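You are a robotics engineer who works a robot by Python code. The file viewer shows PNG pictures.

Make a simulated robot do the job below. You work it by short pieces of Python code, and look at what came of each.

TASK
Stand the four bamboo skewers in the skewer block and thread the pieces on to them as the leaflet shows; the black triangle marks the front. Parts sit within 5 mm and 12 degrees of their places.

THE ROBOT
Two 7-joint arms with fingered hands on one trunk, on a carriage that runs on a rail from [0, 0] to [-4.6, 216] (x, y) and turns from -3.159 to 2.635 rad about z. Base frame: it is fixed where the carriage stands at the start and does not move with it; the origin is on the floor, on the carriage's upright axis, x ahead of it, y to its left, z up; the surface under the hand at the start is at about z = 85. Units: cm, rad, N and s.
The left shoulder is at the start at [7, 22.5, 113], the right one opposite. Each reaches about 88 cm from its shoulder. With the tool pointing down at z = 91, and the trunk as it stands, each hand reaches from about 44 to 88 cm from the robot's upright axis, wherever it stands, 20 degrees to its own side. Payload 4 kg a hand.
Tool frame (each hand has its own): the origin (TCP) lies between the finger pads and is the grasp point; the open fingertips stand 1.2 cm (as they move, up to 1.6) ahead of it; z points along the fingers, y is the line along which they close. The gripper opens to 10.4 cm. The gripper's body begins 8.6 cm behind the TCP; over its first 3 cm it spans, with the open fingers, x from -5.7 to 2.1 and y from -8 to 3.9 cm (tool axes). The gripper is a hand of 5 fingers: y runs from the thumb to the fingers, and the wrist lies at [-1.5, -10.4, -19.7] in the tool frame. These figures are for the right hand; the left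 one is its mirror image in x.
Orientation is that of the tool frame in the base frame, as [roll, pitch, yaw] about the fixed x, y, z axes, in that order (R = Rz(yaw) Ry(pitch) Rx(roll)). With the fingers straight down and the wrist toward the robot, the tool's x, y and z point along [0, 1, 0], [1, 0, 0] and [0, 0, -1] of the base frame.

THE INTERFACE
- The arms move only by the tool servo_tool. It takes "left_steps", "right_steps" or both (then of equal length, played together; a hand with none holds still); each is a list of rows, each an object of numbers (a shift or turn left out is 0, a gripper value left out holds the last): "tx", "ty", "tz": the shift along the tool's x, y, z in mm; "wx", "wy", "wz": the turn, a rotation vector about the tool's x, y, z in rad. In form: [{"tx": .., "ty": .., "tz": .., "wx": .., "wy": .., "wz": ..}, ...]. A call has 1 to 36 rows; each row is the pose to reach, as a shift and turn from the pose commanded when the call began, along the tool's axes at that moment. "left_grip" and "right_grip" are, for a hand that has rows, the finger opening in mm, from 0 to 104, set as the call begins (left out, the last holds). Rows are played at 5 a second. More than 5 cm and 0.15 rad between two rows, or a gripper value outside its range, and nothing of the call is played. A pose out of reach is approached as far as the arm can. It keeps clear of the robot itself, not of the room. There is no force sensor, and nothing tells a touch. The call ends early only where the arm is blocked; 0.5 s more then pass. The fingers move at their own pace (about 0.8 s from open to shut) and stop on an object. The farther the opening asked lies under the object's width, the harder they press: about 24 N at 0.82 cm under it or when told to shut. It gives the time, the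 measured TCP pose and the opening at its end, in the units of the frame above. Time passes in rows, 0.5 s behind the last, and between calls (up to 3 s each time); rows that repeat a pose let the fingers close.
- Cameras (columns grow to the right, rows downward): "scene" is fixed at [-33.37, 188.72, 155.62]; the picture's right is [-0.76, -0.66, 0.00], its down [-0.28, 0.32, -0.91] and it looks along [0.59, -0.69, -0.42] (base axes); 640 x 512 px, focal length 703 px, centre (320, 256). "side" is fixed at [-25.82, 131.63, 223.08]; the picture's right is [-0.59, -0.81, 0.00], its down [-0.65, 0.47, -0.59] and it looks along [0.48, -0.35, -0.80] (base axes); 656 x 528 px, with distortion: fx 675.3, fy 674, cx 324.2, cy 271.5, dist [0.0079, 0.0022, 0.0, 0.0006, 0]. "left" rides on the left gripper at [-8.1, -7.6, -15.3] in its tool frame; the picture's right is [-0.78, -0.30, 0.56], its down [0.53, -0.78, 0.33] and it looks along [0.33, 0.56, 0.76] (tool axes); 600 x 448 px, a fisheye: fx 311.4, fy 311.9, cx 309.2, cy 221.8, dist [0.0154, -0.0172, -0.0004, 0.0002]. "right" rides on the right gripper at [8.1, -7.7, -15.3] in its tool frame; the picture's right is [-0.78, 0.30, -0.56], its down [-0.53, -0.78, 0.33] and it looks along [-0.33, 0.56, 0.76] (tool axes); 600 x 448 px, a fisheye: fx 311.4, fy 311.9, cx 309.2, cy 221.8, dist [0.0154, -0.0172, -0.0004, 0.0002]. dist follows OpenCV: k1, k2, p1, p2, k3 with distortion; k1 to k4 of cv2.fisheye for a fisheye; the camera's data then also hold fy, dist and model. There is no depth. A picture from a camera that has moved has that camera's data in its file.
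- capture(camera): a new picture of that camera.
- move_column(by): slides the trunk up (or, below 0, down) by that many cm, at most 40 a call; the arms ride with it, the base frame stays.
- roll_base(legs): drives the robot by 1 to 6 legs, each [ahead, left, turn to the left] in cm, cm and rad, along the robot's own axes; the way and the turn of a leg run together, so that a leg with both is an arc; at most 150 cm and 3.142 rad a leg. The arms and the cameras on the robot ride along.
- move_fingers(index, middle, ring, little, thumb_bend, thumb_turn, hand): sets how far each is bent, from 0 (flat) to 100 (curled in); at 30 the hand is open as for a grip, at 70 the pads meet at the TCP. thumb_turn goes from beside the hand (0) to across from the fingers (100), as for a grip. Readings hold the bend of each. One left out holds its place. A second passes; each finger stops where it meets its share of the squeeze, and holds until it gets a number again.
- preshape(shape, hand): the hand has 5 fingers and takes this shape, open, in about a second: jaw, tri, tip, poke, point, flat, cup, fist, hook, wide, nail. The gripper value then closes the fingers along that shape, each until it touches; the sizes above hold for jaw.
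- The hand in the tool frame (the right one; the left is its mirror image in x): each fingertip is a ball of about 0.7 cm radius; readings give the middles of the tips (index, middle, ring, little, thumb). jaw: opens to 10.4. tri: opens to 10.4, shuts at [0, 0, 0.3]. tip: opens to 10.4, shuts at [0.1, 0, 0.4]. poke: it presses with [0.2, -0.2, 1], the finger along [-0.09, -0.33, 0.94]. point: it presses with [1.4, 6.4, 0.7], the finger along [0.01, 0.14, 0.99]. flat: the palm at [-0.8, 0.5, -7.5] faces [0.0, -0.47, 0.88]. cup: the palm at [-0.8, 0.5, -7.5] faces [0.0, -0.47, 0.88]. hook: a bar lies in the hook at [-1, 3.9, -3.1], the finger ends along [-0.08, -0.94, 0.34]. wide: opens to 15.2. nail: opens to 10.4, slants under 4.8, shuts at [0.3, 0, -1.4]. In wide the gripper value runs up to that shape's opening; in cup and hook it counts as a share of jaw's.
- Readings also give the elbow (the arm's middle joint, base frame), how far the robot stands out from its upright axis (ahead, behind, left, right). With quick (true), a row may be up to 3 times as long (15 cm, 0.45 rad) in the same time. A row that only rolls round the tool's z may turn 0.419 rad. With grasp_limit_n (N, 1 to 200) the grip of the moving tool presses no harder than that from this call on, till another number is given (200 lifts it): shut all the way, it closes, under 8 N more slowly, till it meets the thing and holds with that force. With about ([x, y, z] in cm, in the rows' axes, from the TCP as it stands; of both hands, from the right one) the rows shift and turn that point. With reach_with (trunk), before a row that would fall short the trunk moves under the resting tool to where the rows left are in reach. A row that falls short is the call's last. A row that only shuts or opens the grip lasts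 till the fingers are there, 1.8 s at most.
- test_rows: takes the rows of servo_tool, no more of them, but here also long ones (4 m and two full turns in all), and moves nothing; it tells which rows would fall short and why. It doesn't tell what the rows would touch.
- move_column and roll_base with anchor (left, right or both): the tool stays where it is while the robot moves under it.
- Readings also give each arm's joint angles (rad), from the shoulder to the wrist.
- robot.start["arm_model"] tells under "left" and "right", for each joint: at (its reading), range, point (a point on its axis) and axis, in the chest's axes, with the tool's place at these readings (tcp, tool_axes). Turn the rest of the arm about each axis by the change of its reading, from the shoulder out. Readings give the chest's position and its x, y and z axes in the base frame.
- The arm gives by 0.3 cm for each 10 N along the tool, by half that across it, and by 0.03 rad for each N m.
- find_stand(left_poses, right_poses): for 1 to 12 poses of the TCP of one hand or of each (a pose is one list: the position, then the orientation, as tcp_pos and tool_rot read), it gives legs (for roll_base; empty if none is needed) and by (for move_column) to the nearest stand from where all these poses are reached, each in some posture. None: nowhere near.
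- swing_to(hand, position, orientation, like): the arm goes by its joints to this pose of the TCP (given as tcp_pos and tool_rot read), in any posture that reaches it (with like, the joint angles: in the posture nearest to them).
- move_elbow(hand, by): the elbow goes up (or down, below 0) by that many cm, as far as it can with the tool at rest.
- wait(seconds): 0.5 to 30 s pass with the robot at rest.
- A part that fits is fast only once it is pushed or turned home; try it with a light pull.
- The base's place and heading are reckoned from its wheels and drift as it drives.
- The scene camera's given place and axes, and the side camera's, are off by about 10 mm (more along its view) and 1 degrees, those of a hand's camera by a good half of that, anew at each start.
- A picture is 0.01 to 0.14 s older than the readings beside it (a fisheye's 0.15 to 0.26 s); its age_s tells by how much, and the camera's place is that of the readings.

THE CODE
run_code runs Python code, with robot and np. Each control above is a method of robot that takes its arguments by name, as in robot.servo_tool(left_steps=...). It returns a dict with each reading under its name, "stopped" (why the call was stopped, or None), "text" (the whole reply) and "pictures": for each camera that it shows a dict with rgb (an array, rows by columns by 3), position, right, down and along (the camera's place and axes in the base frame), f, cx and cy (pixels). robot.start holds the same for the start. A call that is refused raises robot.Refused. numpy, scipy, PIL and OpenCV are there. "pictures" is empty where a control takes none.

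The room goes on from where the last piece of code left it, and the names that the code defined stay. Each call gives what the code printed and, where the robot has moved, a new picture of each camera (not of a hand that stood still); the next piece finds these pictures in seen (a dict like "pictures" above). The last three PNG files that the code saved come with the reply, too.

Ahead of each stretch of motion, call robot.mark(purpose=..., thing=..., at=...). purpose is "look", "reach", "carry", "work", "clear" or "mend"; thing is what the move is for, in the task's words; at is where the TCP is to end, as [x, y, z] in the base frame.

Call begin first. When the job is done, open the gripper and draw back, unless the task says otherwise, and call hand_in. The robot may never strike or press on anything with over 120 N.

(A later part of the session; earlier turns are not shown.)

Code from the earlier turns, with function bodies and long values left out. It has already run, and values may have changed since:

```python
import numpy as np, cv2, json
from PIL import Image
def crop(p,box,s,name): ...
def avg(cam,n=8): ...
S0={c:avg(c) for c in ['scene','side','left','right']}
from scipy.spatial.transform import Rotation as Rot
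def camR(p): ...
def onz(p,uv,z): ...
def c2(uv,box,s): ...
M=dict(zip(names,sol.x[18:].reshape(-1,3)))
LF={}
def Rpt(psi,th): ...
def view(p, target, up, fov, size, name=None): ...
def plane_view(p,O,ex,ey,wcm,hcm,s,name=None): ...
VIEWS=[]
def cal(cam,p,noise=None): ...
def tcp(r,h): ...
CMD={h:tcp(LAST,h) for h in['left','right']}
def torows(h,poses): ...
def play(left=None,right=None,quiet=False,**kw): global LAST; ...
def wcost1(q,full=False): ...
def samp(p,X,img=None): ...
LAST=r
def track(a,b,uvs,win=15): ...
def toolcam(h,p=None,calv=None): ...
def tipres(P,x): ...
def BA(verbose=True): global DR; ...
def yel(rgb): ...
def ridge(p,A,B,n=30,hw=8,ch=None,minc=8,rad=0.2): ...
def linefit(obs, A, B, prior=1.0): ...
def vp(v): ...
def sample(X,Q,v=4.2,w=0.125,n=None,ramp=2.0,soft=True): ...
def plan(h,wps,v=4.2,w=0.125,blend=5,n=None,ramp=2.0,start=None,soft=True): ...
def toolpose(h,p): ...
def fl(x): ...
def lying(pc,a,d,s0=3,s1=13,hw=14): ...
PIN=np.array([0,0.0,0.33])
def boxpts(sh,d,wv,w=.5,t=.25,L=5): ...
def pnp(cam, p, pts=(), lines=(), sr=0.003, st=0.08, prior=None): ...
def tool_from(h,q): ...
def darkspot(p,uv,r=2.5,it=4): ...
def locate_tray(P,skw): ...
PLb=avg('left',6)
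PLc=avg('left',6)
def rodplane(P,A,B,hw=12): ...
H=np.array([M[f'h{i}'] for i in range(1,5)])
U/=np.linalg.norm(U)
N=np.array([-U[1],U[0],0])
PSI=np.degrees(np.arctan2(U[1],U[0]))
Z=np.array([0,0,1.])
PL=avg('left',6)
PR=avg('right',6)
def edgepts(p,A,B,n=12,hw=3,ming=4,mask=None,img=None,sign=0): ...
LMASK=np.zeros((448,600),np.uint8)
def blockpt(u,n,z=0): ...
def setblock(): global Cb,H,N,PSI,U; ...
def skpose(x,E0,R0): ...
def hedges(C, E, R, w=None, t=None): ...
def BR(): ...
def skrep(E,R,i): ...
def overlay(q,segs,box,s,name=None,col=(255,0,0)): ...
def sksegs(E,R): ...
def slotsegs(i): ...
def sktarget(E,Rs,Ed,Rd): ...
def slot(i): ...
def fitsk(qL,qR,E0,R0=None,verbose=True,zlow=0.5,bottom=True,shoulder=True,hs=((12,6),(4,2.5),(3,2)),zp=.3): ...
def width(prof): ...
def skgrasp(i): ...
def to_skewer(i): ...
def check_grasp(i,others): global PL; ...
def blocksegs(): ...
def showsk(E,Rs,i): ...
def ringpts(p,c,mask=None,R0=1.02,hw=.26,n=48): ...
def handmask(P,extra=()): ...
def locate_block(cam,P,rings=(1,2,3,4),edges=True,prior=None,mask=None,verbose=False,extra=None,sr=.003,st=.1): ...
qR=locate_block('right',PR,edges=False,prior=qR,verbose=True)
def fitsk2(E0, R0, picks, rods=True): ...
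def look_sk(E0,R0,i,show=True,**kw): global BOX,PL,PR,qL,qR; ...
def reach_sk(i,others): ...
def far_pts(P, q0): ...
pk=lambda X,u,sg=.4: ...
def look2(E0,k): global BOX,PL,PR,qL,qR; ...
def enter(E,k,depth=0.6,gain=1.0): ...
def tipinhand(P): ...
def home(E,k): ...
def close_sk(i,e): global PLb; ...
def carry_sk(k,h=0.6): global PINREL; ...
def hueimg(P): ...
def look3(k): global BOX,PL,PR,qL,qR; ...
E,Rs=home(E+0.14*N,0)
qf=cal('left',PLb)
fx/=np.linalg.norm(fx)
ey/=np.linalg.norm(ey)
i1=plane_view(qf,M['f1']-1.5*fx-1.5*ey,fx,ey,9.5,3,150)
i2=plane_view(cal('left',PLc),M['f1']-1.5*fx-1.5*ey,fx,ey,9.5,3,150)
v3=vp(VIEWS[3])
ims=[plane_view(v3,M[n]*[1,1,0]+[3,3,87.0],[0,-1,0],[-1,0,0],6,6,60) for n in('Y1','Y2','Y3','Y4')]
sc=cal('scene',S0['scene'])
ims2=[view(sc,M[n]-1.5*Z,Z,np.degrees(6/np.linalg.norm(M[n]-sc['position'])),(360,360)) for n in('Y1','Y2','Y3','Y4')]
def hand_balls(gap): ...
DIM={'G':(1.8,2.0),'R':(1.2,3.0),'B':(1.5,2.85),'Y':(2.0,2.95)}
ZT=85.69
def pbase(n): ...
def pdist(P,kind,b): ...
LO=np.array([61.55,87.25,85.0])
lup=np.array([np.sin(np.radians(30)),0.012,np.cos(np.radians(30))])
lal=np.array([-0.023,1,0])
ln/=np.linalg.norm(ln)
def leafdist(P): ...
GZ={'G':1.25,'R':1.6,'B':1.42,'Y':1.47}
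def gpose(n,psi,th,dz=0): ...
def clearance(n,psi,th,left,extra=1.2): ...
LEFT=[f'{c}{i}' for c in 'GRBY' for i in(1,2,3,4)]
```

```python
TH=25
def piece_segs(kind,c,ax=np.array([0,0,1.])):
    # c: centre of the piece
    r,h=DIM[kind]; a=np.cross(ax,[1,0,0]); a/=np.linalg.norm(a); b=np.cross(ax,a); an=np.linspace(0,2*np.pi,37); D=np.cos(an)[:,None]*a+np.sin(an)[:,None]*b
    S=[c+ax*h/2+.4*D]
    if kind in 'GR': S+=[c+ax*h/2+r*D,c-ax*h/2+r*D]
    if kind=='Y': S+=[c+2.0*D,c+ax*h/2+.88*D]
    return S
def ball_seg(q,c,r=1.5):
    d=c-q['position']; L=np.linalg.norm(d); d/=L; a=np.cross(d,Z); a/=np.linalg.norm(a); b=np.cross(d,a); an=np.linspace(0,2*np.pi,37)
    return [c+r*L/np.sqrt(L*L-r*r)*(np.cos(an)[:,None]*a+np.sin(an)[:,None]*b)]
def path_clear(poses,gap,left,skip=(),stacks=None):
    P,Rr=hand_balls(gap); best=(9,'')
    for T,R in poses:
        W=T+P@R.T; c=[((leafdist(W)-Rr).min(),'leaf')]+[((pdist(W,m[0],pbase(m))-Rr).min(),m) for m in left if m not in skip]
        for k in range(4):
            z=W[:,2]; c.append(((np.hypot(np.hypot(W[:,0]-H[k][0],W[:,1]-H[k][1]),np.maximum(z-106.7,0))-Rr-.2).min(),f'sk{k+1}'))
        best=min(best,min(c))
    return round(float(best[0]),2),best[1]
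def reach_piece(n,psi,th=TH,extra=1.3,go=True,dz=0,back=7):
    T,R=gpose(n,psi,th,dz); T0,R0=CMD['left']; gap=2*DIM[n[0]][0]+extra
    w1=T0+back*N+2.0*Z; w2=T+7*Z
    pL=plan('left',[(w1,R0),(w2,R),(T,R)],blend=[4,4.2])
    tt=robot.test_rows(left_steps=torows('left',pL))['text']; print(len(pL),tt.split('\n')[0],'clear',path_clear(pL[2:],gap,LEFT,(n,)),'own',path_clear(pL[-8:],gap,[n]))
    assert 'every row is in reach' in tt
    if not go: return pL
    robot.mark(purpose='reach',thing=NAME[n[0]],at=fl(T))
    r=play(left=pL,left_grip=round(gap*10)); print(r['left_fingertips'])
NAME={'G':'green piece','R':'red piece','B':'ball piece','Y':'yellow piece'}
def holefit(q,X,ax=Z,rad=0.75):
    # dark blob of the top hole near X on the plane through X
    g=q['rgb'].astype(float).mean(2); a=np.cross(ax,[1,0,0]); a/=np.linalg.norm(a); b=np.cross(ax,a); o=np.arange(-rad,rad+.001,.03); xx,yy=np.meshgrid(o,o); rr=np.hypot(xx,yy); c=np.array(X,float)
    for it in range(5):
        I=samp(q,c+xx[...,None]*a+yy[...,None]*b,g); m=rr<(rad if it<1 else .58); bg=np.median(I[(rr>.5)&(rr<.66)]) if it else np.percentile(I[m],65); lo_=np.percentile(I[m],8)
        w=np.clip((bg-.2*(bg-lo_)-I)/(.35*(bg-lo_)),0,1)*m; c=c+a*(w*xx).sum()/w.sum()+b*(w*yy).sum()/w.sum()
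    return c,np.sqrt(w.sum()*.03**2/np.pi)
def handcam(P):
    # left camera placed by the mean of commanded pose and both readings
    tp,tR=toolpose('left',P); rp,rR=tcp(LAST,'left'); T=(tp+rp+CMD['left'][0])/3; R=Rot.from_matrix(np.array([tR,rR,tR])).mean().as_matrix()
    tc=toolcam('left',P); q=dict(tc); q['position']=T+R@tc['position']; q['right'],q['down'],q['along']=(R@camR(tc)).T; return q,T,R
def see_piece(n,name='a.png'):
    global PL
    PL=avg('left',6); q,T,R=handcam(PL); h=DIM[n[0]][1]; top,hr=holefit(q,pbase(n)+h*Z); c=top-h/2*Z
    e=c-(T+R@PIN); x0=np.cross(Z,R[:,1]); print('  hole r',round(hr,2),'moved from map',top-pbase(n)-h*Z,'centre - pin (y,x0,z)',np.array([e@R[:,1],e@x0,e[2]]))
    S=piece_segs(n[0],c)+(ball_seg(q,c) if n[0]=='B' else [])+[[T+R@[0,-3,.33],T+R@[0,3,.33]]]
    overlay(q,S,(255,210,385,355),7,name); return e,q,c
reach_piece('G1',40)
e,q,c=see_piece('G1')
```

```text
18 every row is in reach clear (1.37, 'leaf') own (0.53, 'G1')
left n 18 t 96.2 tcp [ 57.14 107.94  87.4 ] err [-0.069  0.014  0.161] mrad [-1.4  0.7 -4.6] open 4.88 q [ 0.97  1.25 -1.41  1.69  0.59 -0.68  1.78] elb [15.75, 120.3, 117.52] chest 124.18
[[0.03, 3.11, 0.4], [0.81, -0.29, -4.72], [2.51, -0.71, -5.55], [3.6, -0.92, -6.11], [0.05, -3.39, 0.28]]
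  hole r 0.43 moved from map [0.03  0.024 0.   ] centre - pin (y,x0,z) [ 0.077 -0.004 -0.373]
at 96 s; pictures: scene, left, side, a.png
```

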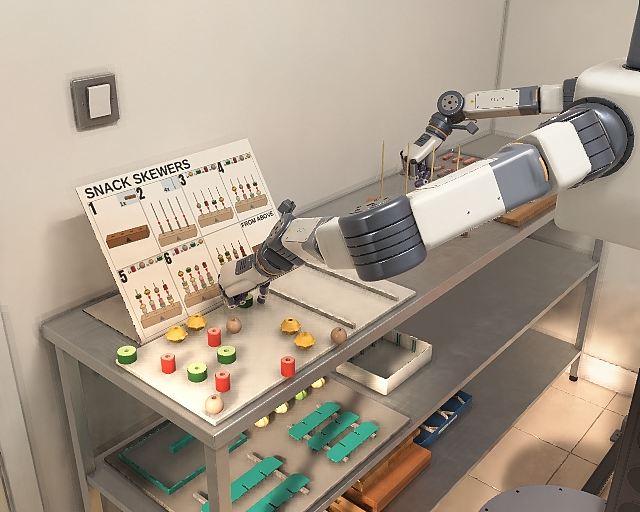

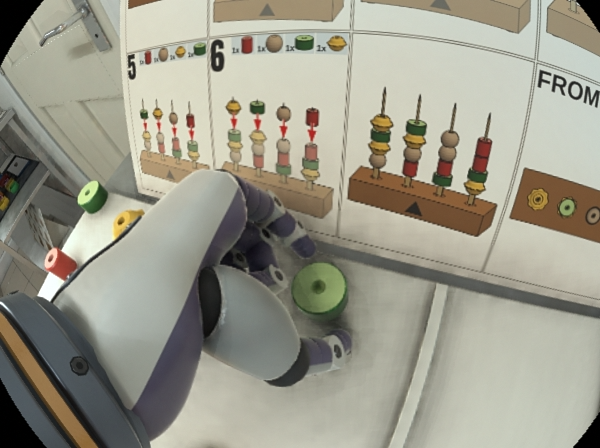

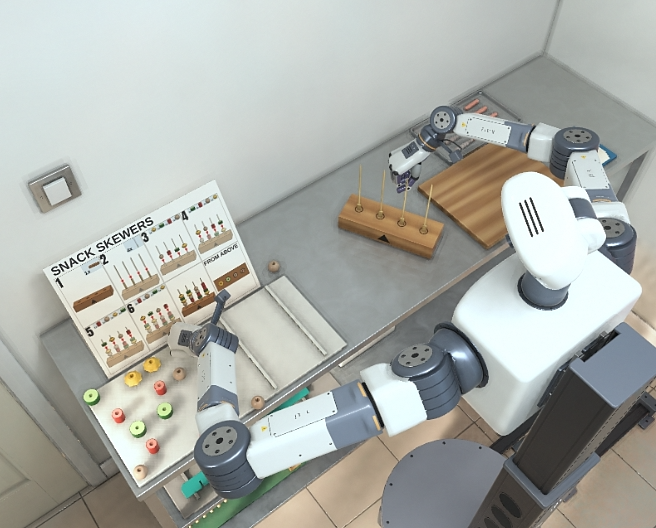

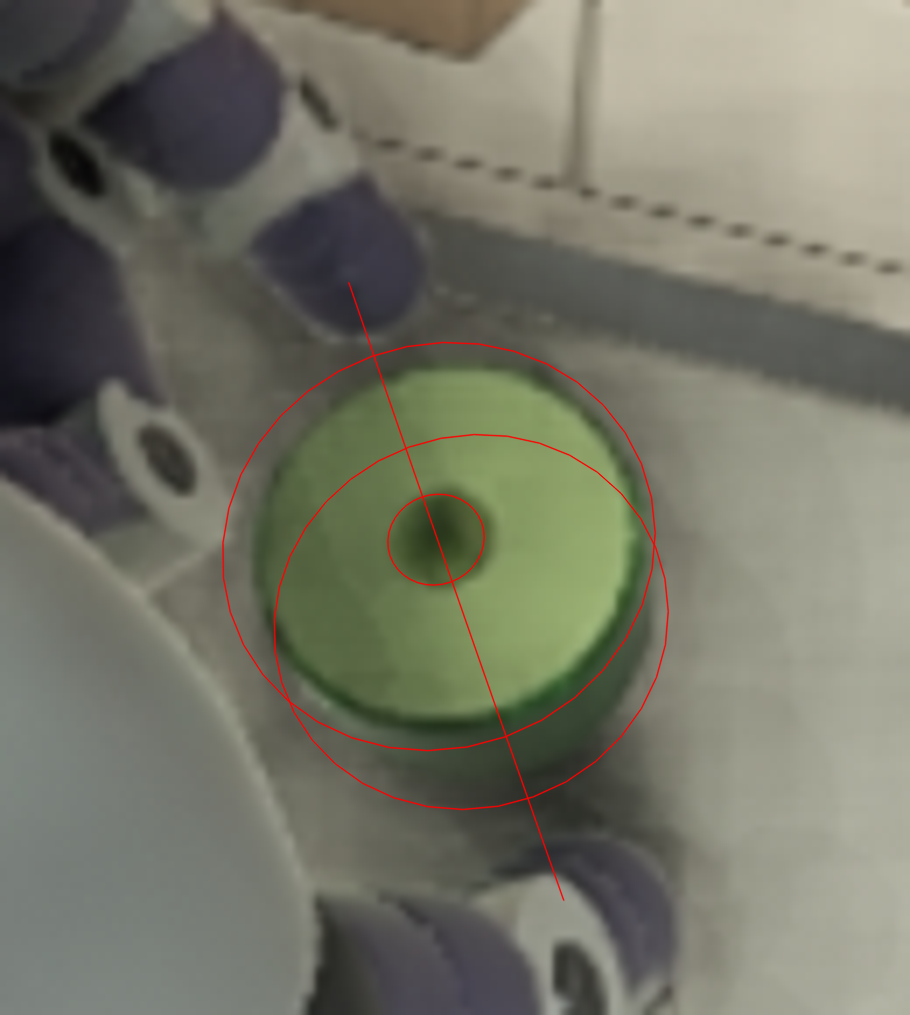

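```python
DIM['G']=(1.65,1.97)
def close_piece(n,e,force=4,dy=0.0,rows=6):
    T,R=CMD['left']; x0=np.cross(Z,R[:,1]); kind=n[0]
    sh=(e@R[:,1]+0.05+dy)*R[:,1]+(e@x0+0.03)*x0+(e[2]+GZ[kind]-DIM[kind][1]/2)*Z
    r=play(left=[(T+sh,R)]*rows,left_grip=0,grasp_limit_n=force); f=np.array(r['left_fingertips']); print('  shift',sh,'tips',f[[0,4]].ravel(),'gap',f[0,1]-f[4,1])
    return r
def inhand(kind,P,axT,cT,name=None):
    tc=toolcam('left',P); h=DIM[kind][1]; top,hr=holefit(tc,cT+axT*h/2,axT); c=top-axT*h/2
    if name: overlay(tc,piece_segs(kind,c,axT)+(ball_seg(tc,c) if kind=='B' else []),(255,210,385,355),7,name)
    return c,hr
GZ['G']=1.2
r=close_piece('G1',e)
axT=CMD['left'][1].T@Z; cT=PIN-axT*0.22
P1=avg('left',4); c1,hr=inhand('G',P1,axT,cT,'a.png'); print(c1-cT,hr)
robot.mark(purpose='carry',thing='green piece',at=fl(H[2]+[0,0,3.5]))
r=play(left=plan('left',[(CMD['left'][0]+3*Z,CMD['left'][1])],v=1.8)); f=np.array(r['left_fingertips']); print(f[[0,4]].ravel())
P2=avg('left',4); c2_,hr=inhand('G',P2,axT,cT,'b.png'); print(c2_-cT,hr)
```

```text
left n 6 t 97.9 tcp [ 57.15 108.18  87.38] err [-0.14   0.153  0.298] mrad [-0.2 -0.8 -2.7] open 2.8 q [ 0.96  1.24 -1.41  1.68  0.59 -0.67  1.78] elb [15.75, 120.3, 117.52] chest 124.18
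  shift [ 0.08   0.101 -0.158] tips [ 0.01  2.04  0.36 -0.11 -2.44  0.29] gap 4.48
[-0.187 -0.116  0.087] 0.4458979632713768
left n 5 t 99.1 tcp [ 57.21 108.03  89.97] err [-0.08   0.003 -0.112] mrad [ 1.4  1.9 -3.2] open 2.8 q [ 1.    1.27 -1.39  1.73  0.66 -0.72  1.72] elb [15.36, 120.86, 118.01] chest 124.18
[ 0.01  2.04  0.36 -0.11 -2.44  0.29]
[-0.225 -0.129  0.105] 0.43171655234526446
at 99 s; pictures: scene, left, side, a.png, b.png
```

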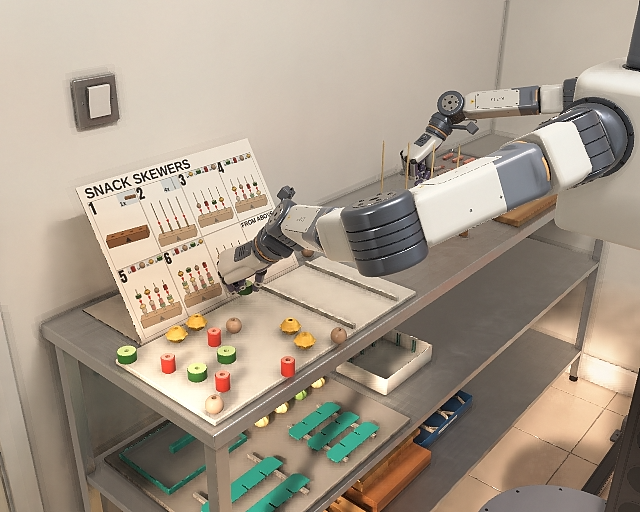

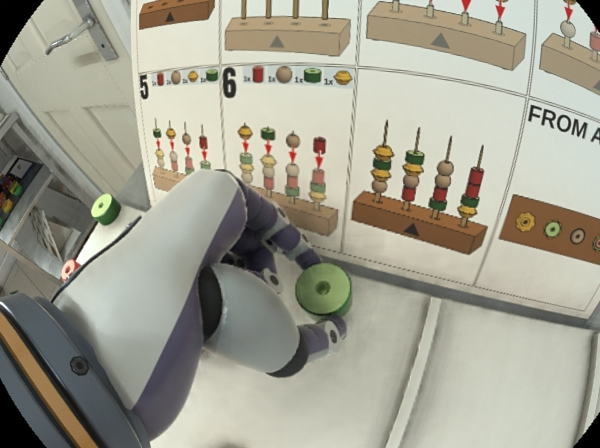

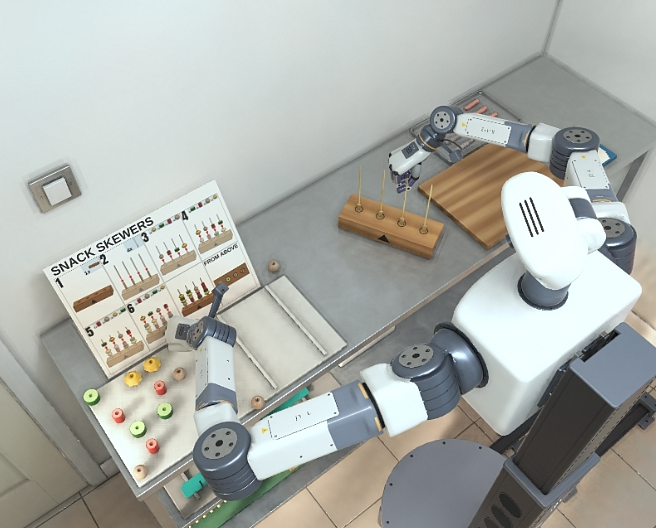

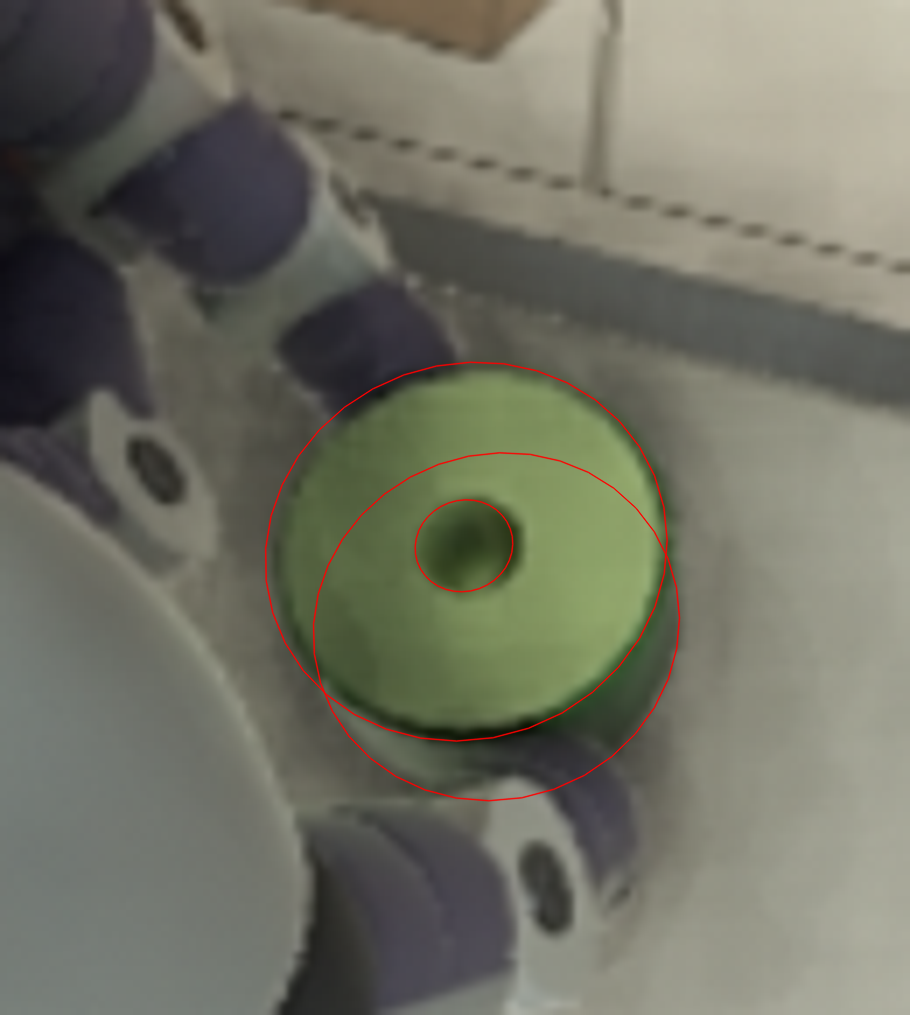

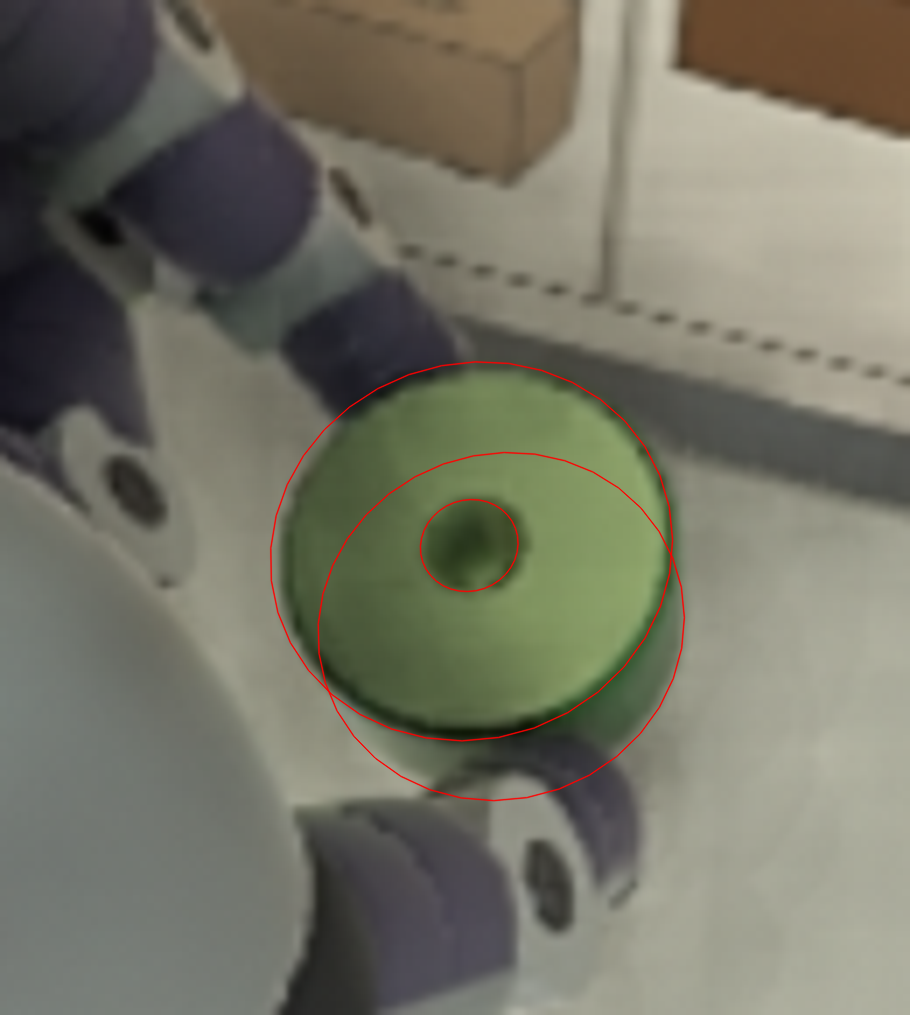

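```python
ZTIP=slot(0)[2]+17.0
def carry_piece(kind,k,cT,psi=None,th=TH,off=2.2,up=0.9,force=2,tipxy=None):
    psi=PSI if psi is None else psi; R=Rpt(psi,th); h=DIM[kind][1]
    c=np.r_[(H[k] if tipxy is None else tipxy)[:2],ZTIP+up+h/2]+off*N; T=c-R@cT; T0,R0=CMD['left']
    w1=T0+np.array([-0.5,0,5]); w2=T+9*N+0.6*Z
    pL=plan('left',[(w1,R0),(w2,R),(T,R)],blend=[4,6])
    tt=robot.test_rows(left_steps=torows('left',pL))['text']; print(len(pL),tt.split('\n')[0],'clear',path_clear(pL[1:],2*DIM[kind][0],LEFT))
    assert 'every row is in reach' in tt
    robot.mark(purpose='carry',thing=NAME[kind],at=fl(np.r_[H[k][:2],STACK[k]+h/2+.5]))
    r=play(left=pL,grasp_limit_n=force); f=np.array(r['left_fingertips']); print('  tips',f[[0,4]].ravel())
STACK=[slot(0)[2]+2.0]*4
LEFT.remove('G1'); cT=c2_
carry_piece('G',2,cT)
PL=avg('left',6); c3,hr=inhand('G',PL,axT,cT,'b.png'); print(c3-cT,hr)
qL=locate_block('left',PL,mask=LMASK,verbose=True)
overlay(qL,blocksegs()+[[slot(k),slot(k)+17*Z] for k in range(4)],(200,150,480,448),4,'a.png');
```

```text
19 every row is in reach clear (2.85, 'sk3')
left n 19 t 103.3 tcp [ 52.8   50.85 109.18] err [-0.008  0.077  0.123] mrad [ 0.6 -0.3 -4.8] open 2.99 q [ 1.52 -0.02 -1.46  1.64  0.76 -1.7   2.2 ] elb [39.52, 86.2, 122.7] chest 124.02
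  tips [-0.02  2.18  0.37 -0.11 -2.44  0.29]
[-0.068 -0.017  0.032] 0.4182033279532045
 ring1 20 0.09 ring3 36 0.08 ring4 40 0.06 edge 14 0.52 edge 20 -0.02 edge 20 0.11 edge 20 -0.1 edge 12 0.01
   left [-1.407  0.738 -1.193  0.036 -0.033 -0.102] 6.96
at 103 s; pictures: scene, left, side, b.png, a.png
```

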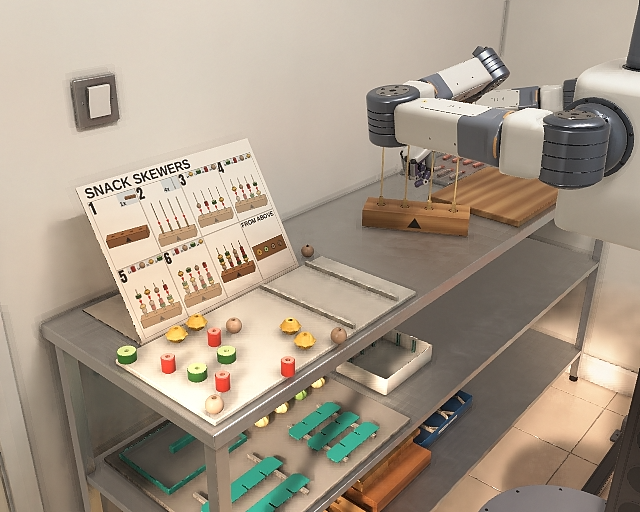

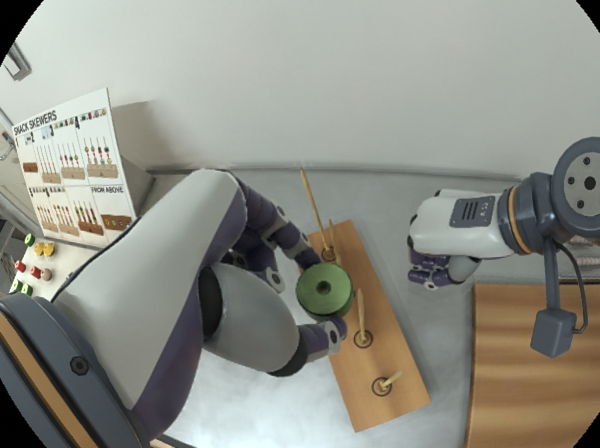

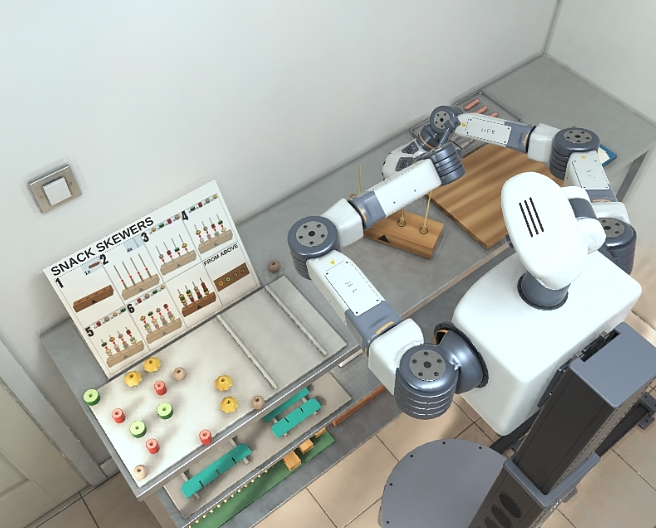

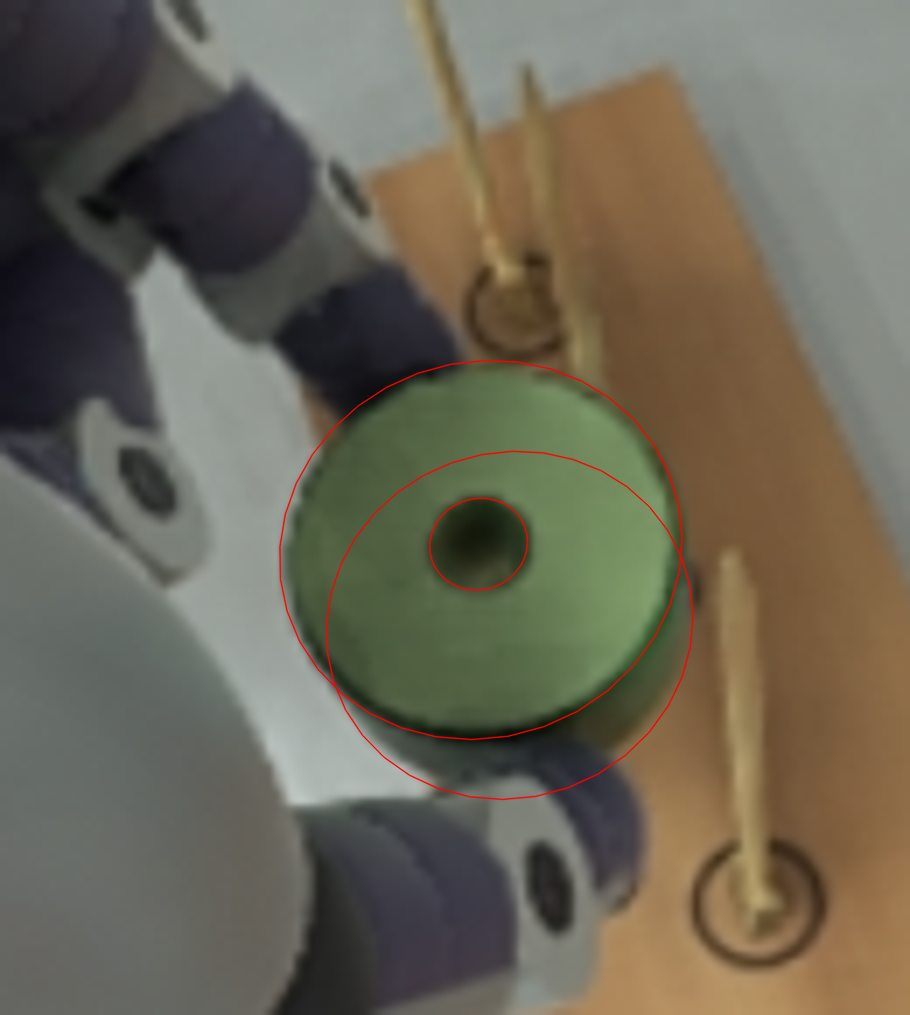

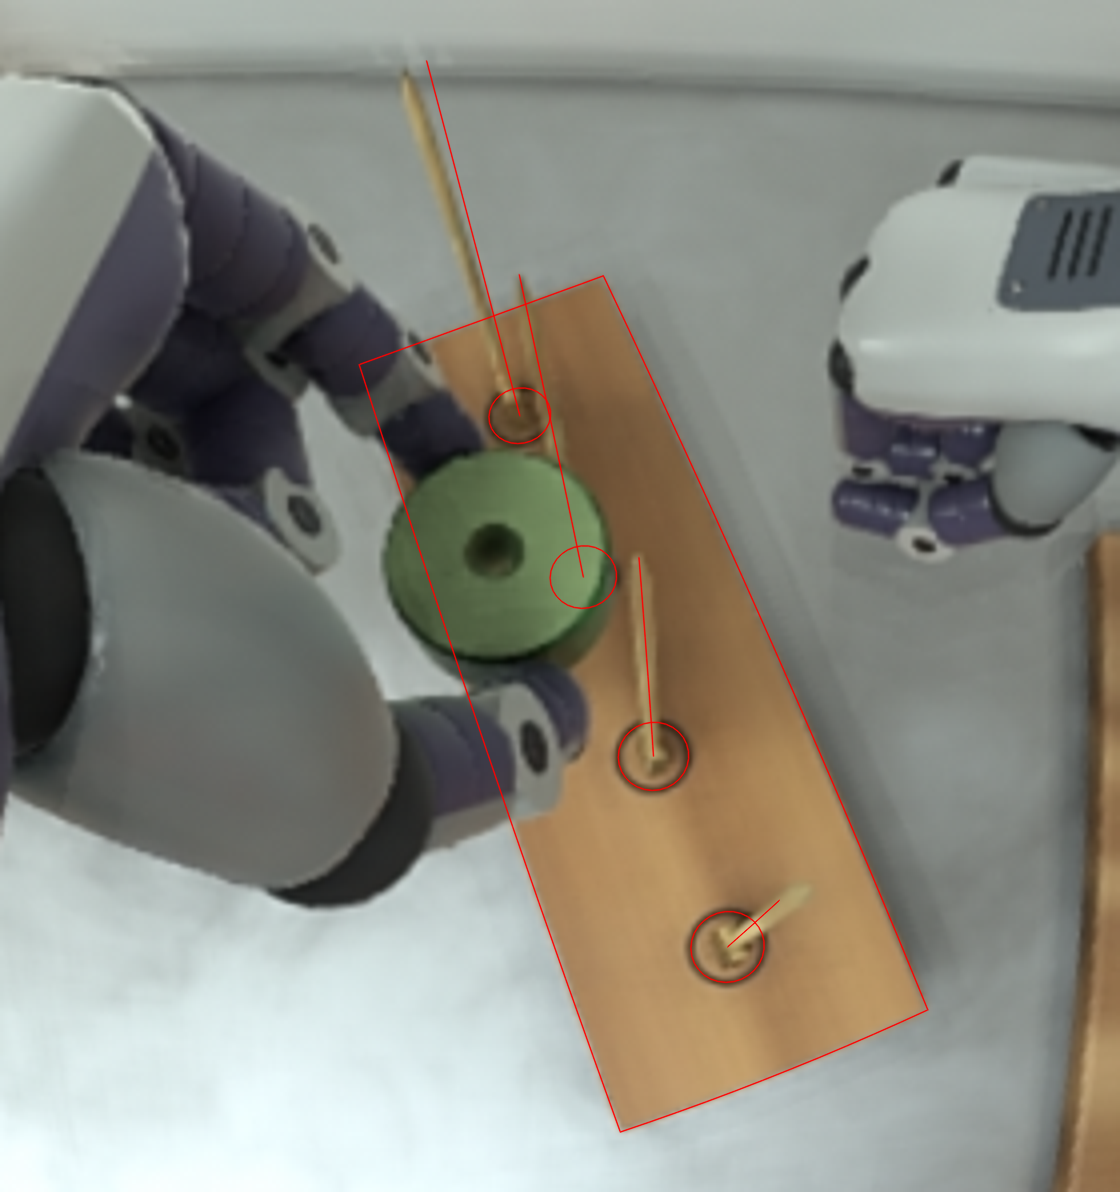

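```python
TIPS={}
def settip(k,uv,box=(255,210),s=7):
    X=onz(qL,c2(uv,box,s),ZTIP); TIPS[k]=X; print('  tip',k+1,'lean (u,n)',(BR().T@(X-slot(k)))[:2]); return X
def bottom_world(kind,cT,axT,q=None):
    t_,R_=tool_from('left',qL if q is None else q); return t_+R_@(cT-axT*DIM[kind][1]/2)
DIM['G']=(1.6,1.97)
settip(2,(730,553)); settip(1,(527,66)); settip(3,(806,888),(200,150),4); settip(0,(405,72),(200,150),4)
cT=c3+np.array([-.02,0,0]); b=bottom_world('G',cT,axT); d=TIPS[2]+0.35*Z-b; print(BR().T@d)
T,R=CMD['left']
r=play(left=plan('left',[(T+d*[1,1,.3],R),(T+d,R)],v=1.5,blend=.5))
PL=avg('left',6); c3,hr=inhand('G',PL,axT,cT,'b.png'); qL=locate_block('left',PL,mask=LMASK,verbose=True)
b=bottom_world('G',c3,axT); print('bottom hole - tip',BR().T@(b-TIPS[2]))
overlay(qL,blocksegs()+[[slot(k),TIPS[k]] for k in range(4)],(200,150,480,448),4,'a.png');
```

```text
tip 3 lean (u,n) [0.033 0.019]
  tip 2 lean (u,n) [-0.086 -0.008]
  tip 4 lean (u,n) [ 0.019 -0.437]
  tip 1 lean (u,n) [-0.105  0.527]
[ 0.167 -2.14  -0.516]
left n 5 t 104.7 tcp [ 53.83  49.04 108.47] err [-0.163  0.056 -0.071] mrad [-2.1 -1.8 -4.8] open 2.99 q [ 1.58 -0.07 -1.53  1.54  0.81 -1.62  2.22] elb [39.35, 84.51, 124.46] chest 124.02
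 ring3 21 0.11 ring4 41 0.05 edge 14 0.53 edge 20 -0.02 edge 20 0.05 edge 20 -0.13 edge 9 0.22
   left [-1.428 -0.399  0.287  0.108 -0.02  -0.108] 7.55
bottom hole - tip [ 0.081 -0.051  0.305]
at 105 s; pictures: scene, left, side, b.png, a.png
```

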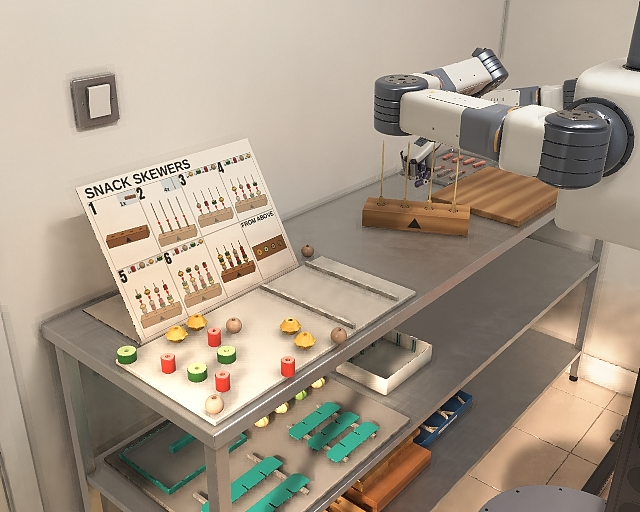

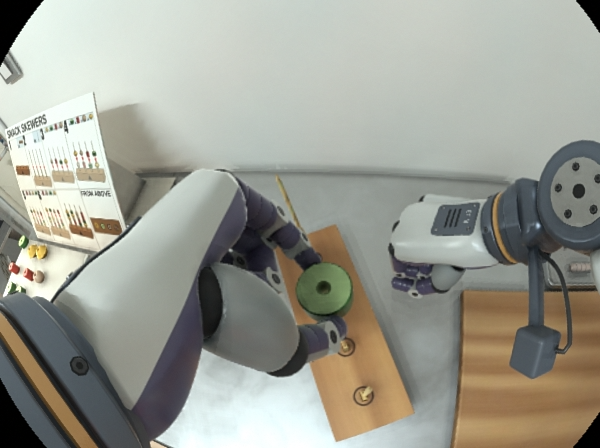

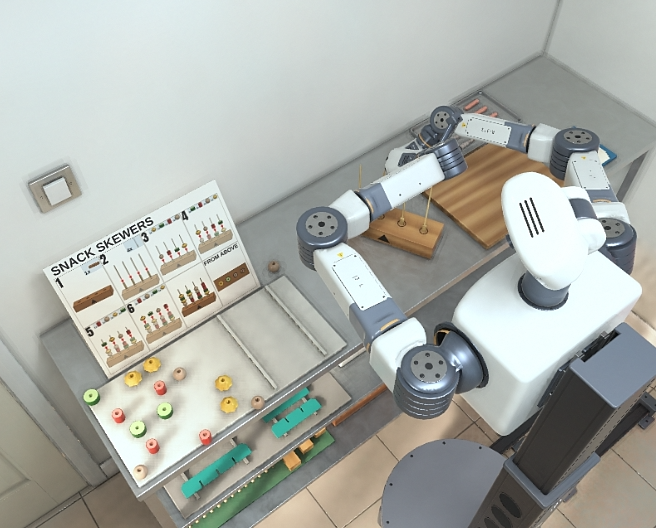

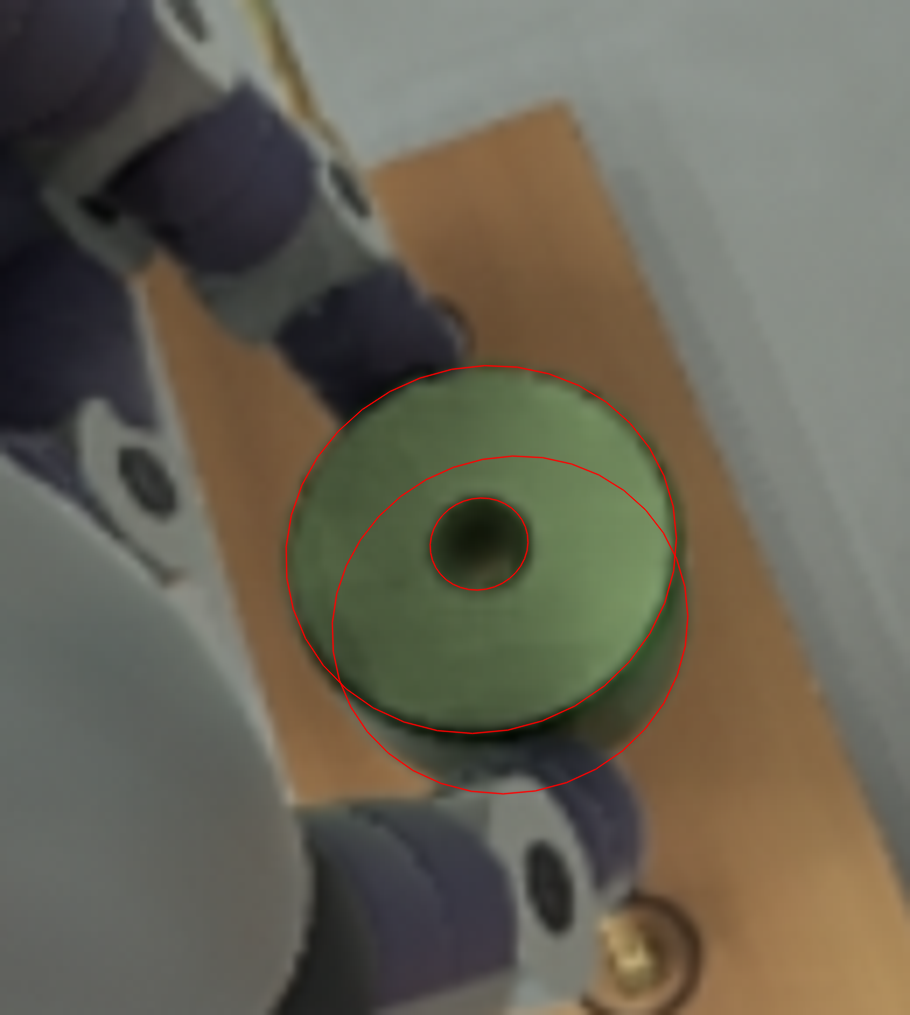

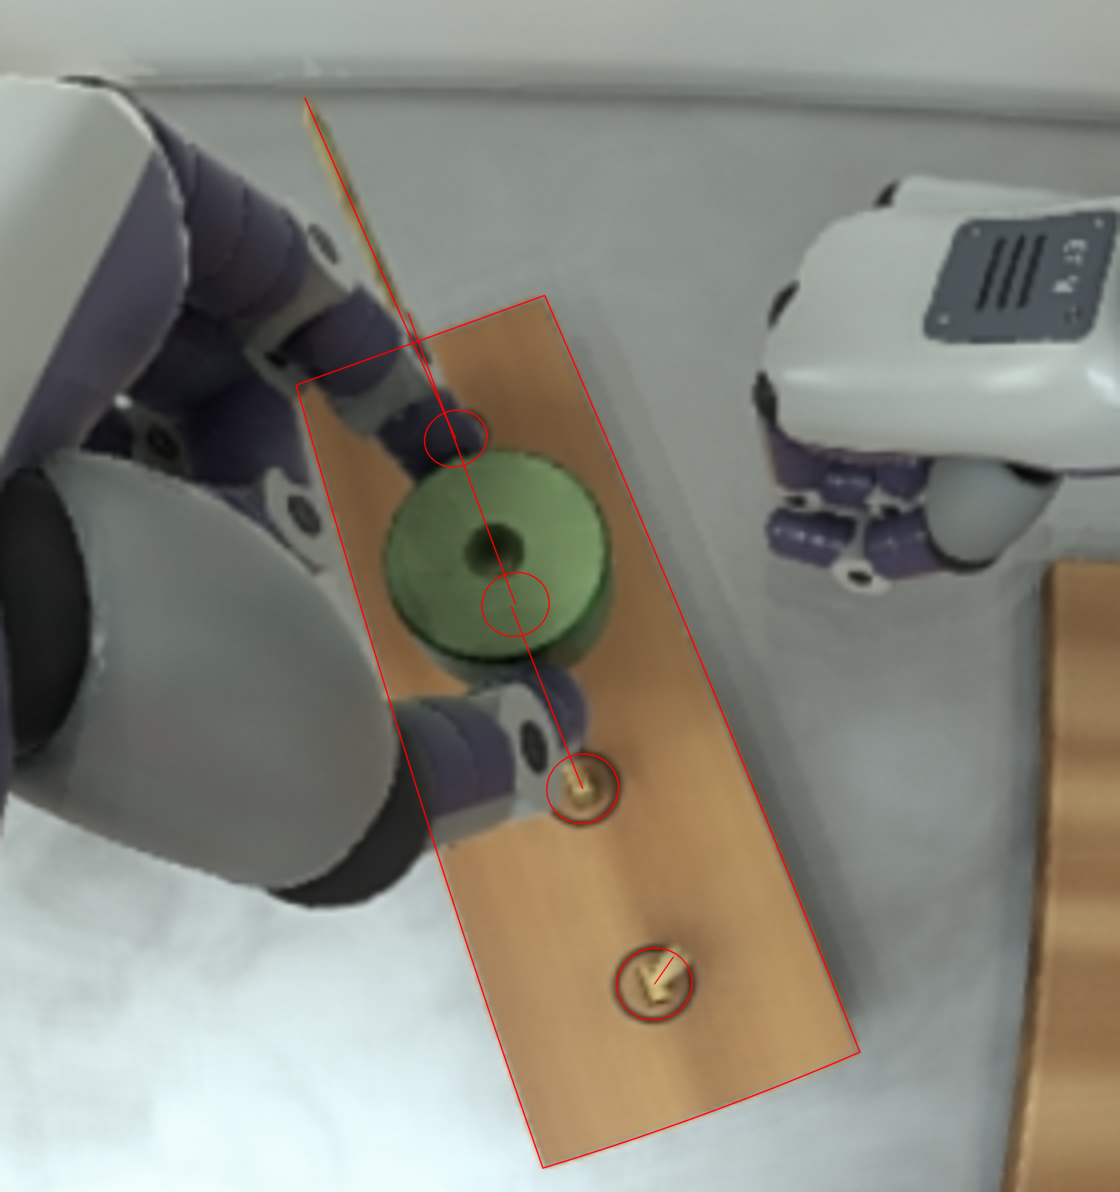

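```python
robot.mark(purpose='work',thing='green piece',at=fl(np.r_[H[2][:2],STACK[2]+1.5]))
T,R=CMD['left']; T1=T-0.05*U+0.03*N
r=play(left=plan('left',[(T1-.3*Z,R),(T1-3.6*Z,R)],v=1.0,blend=.1)); print(r['left_fingertips'])
PL=avg('left',4); overlay(toolcam('left',PL),piece_segs('G',c3,axT),(255,210,385,355),7,'a.png');
```

```text
left n 7 t 106.4 tcp [ 53.93  48.99 105.  ] err [-0.005  0.004  0.059] mrad [-2.1 -1.8 -4.8] open 2.99 q [ 1.52 -0.07 -1.57  1.54  0.76 -1.58  2.25] elb [39.2, 84.25, 122.26] chest 124.02
[[-0.02, 2.18, 0.37], [0.9, -0.41, -5.23], [2.52, -0.75, -5.84], [3.54, -0.74, -6.42], [-0.11, -2.44, 0.29]]
at 106 s; pictures: scene, left, side, a.png
```

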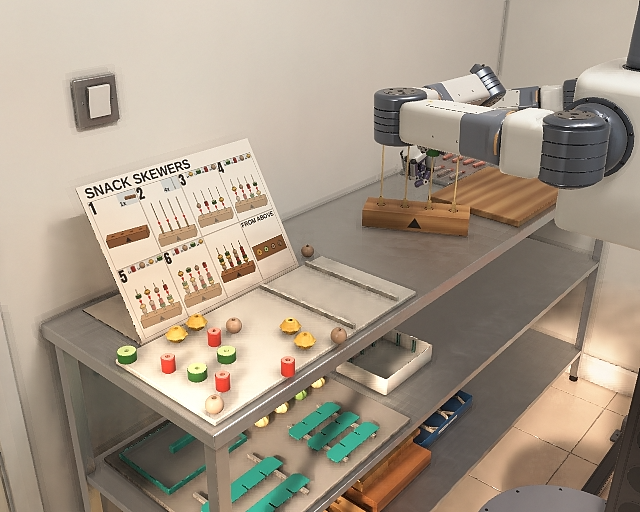

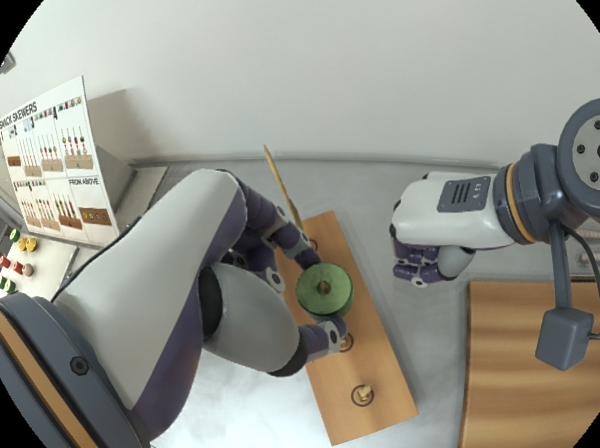

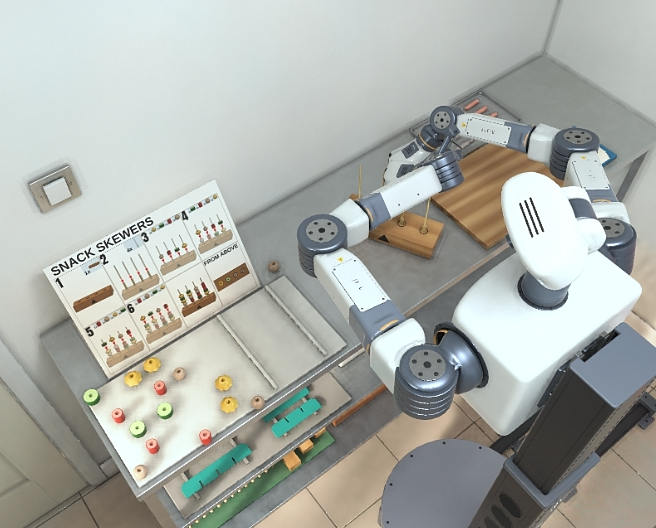

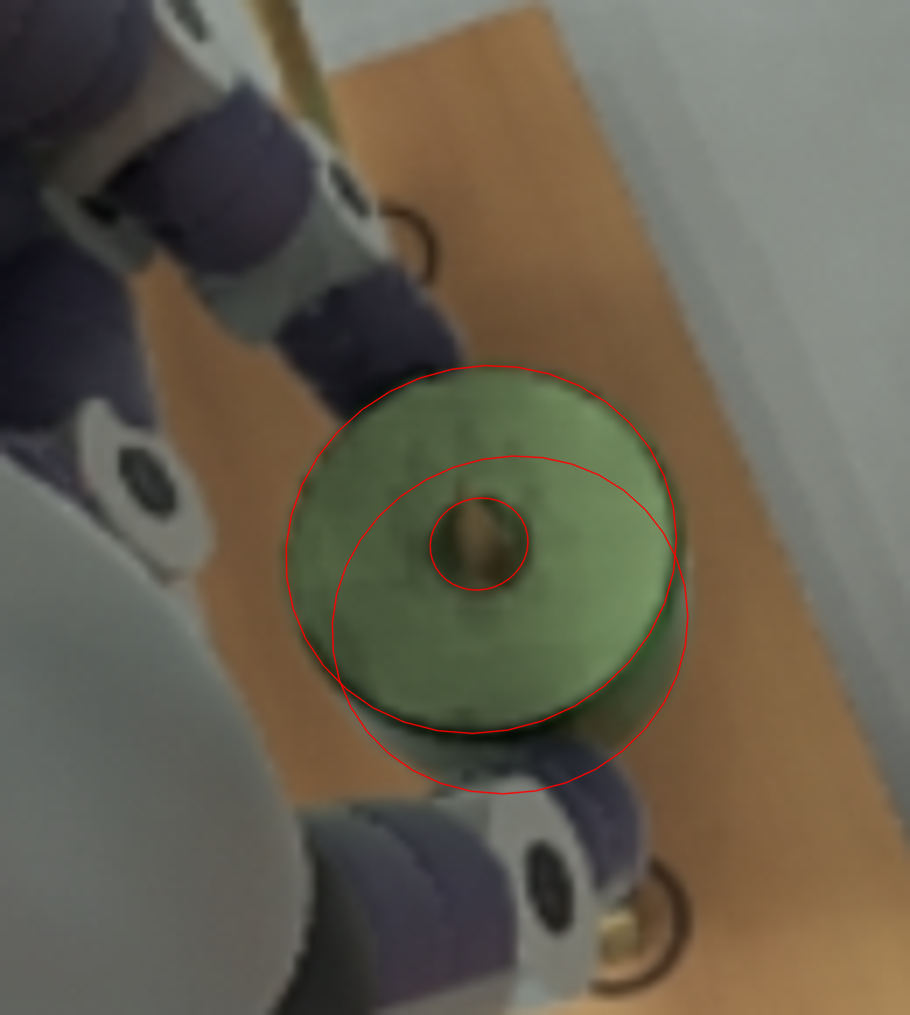

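```python
ON=[[],[],[],[]]
def nb_clear(T,R,gap,k):
    P,Rr=hand_balls(gap); W=T+P@R.T; best=(9,'')
    for j in range(4):
        z=W[:,2]; xy=slot(j)[:2]+np.outer(np.clip((z-slot(j)[2])/17,0,1),(TIPS[j]-slot(j))[:2])
        best=min(best,((np.hypot(np.linalg.norm(W[:,:2]-xy,axis=1),np.maximum(z-ZTIP,0))-Rr-.2).min(),f'sk{j+1}'))
        if j!=k:
            zb=slot(j)[2]+2
            for kind in ON[j]:
                best=min(best,((pdist(W,kind,np.r_[slot(j)[:2],zb])-Rr).min(),f'{kind}@{j+1}')); zb+=DIM[kind][1]
    return round(float(best[0]),2),best[1]
def slide_release(kind,k,b_now,drop=0.15,extra=1.0,v=3.0):
    T,R=CMD['left']; f=(STACK[k]+drop-slot(k)[2])/17
    bd=np.r_[(slot(k)+0.5*f*(TIPS[k]-slot(k)))[:2],STACK[k]+drop]; T2=T+bd-b_now; gap=2*DIM[kind][0]+extra
    pL=plan('left',[(T2,R)],v=v); print('  slide clear',min(nb_clear(t,R_,2*DIM[kind][0],k) for t,R_ in pL),'open',nb_clear(T2,R,gap,k))
    r=play(left=pL); print('  ',r['left_fingertips'][0],r['left_fingertips'][4])
    Pa=robot.capture(camera='left')['pictures']['left']
    robot.mark(purpose='clear',thing=NAME[kind],at=fl(T2+7*N+2*Z))
    r=play(left=[CMD['left']],left_grip=round(gap*10))
    ON[k].append(kind); STACK[k]+=DIM[kind][1]
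    return Pa
def show_after(k,Pa=None):
    global PL,PR,qR
    PL=avg('left',4); PR=avg('right',4); qR=dict(qR,rgb=PR['rgb']); S=[]
    for j in range(4):
        zb=slot(j)[2]+2
        for kind in ON[j]:
            c=np.r_[slot(j)[:2],zb+DIM[kind][1]/2]; S+=ball_seg(qR,c) if kind=='B' else piece_segs(kind,c)[1:]; zb+=DIM[kind][1]
    i1=overlay(qR,S,(30,0,480,200),3.5)
    if Pa is not None:
        i2=np.hstack([np.array(Image.fromarray(P_['rgb']).crop((250,215,400,365)).resize((787,787),Image.BICUBIC)) for P_ in(Pa,PL)]); i1=np.vstack([i1[:,:1574],i2])
    Image.fromarray(i1).save('a.png')
b_now=b+(CMD['left'][0]-T)
Pa=slide_release('G',2,b_now); show_after(2,Pa)
```

```text
slide clear (1.09, 'sk3') open (1.24, 'sk2')
left n 8 t 108.4 tcp [53.84 49.   93.34] err [-0.04   0.042 -0.046] mrad [-0.8  0.1 -4.3] open 3.0 q [ 1.22 -0.08 -1.59  1.46  0.45 -1.52  2.22] elb [36.63, 84.43, 111.99] chest 124.07
   [-0.03, 1.95, 0.35] [-0.11, -2.44, 0.29]
left n 1 t 109.7 tcp [53.87 49.   93.37] err [-0.01   0.042 -0.016] mrad [-0.8  0.1 -4.3] open 4.15 q [ 1.22 -0.08 -1.59  1.46  0.45 -1.52  2.22] elb [37.01, 84.34, 112.22] chest 124.07
at 110 s; pictures: scene, left, side, a.png
```

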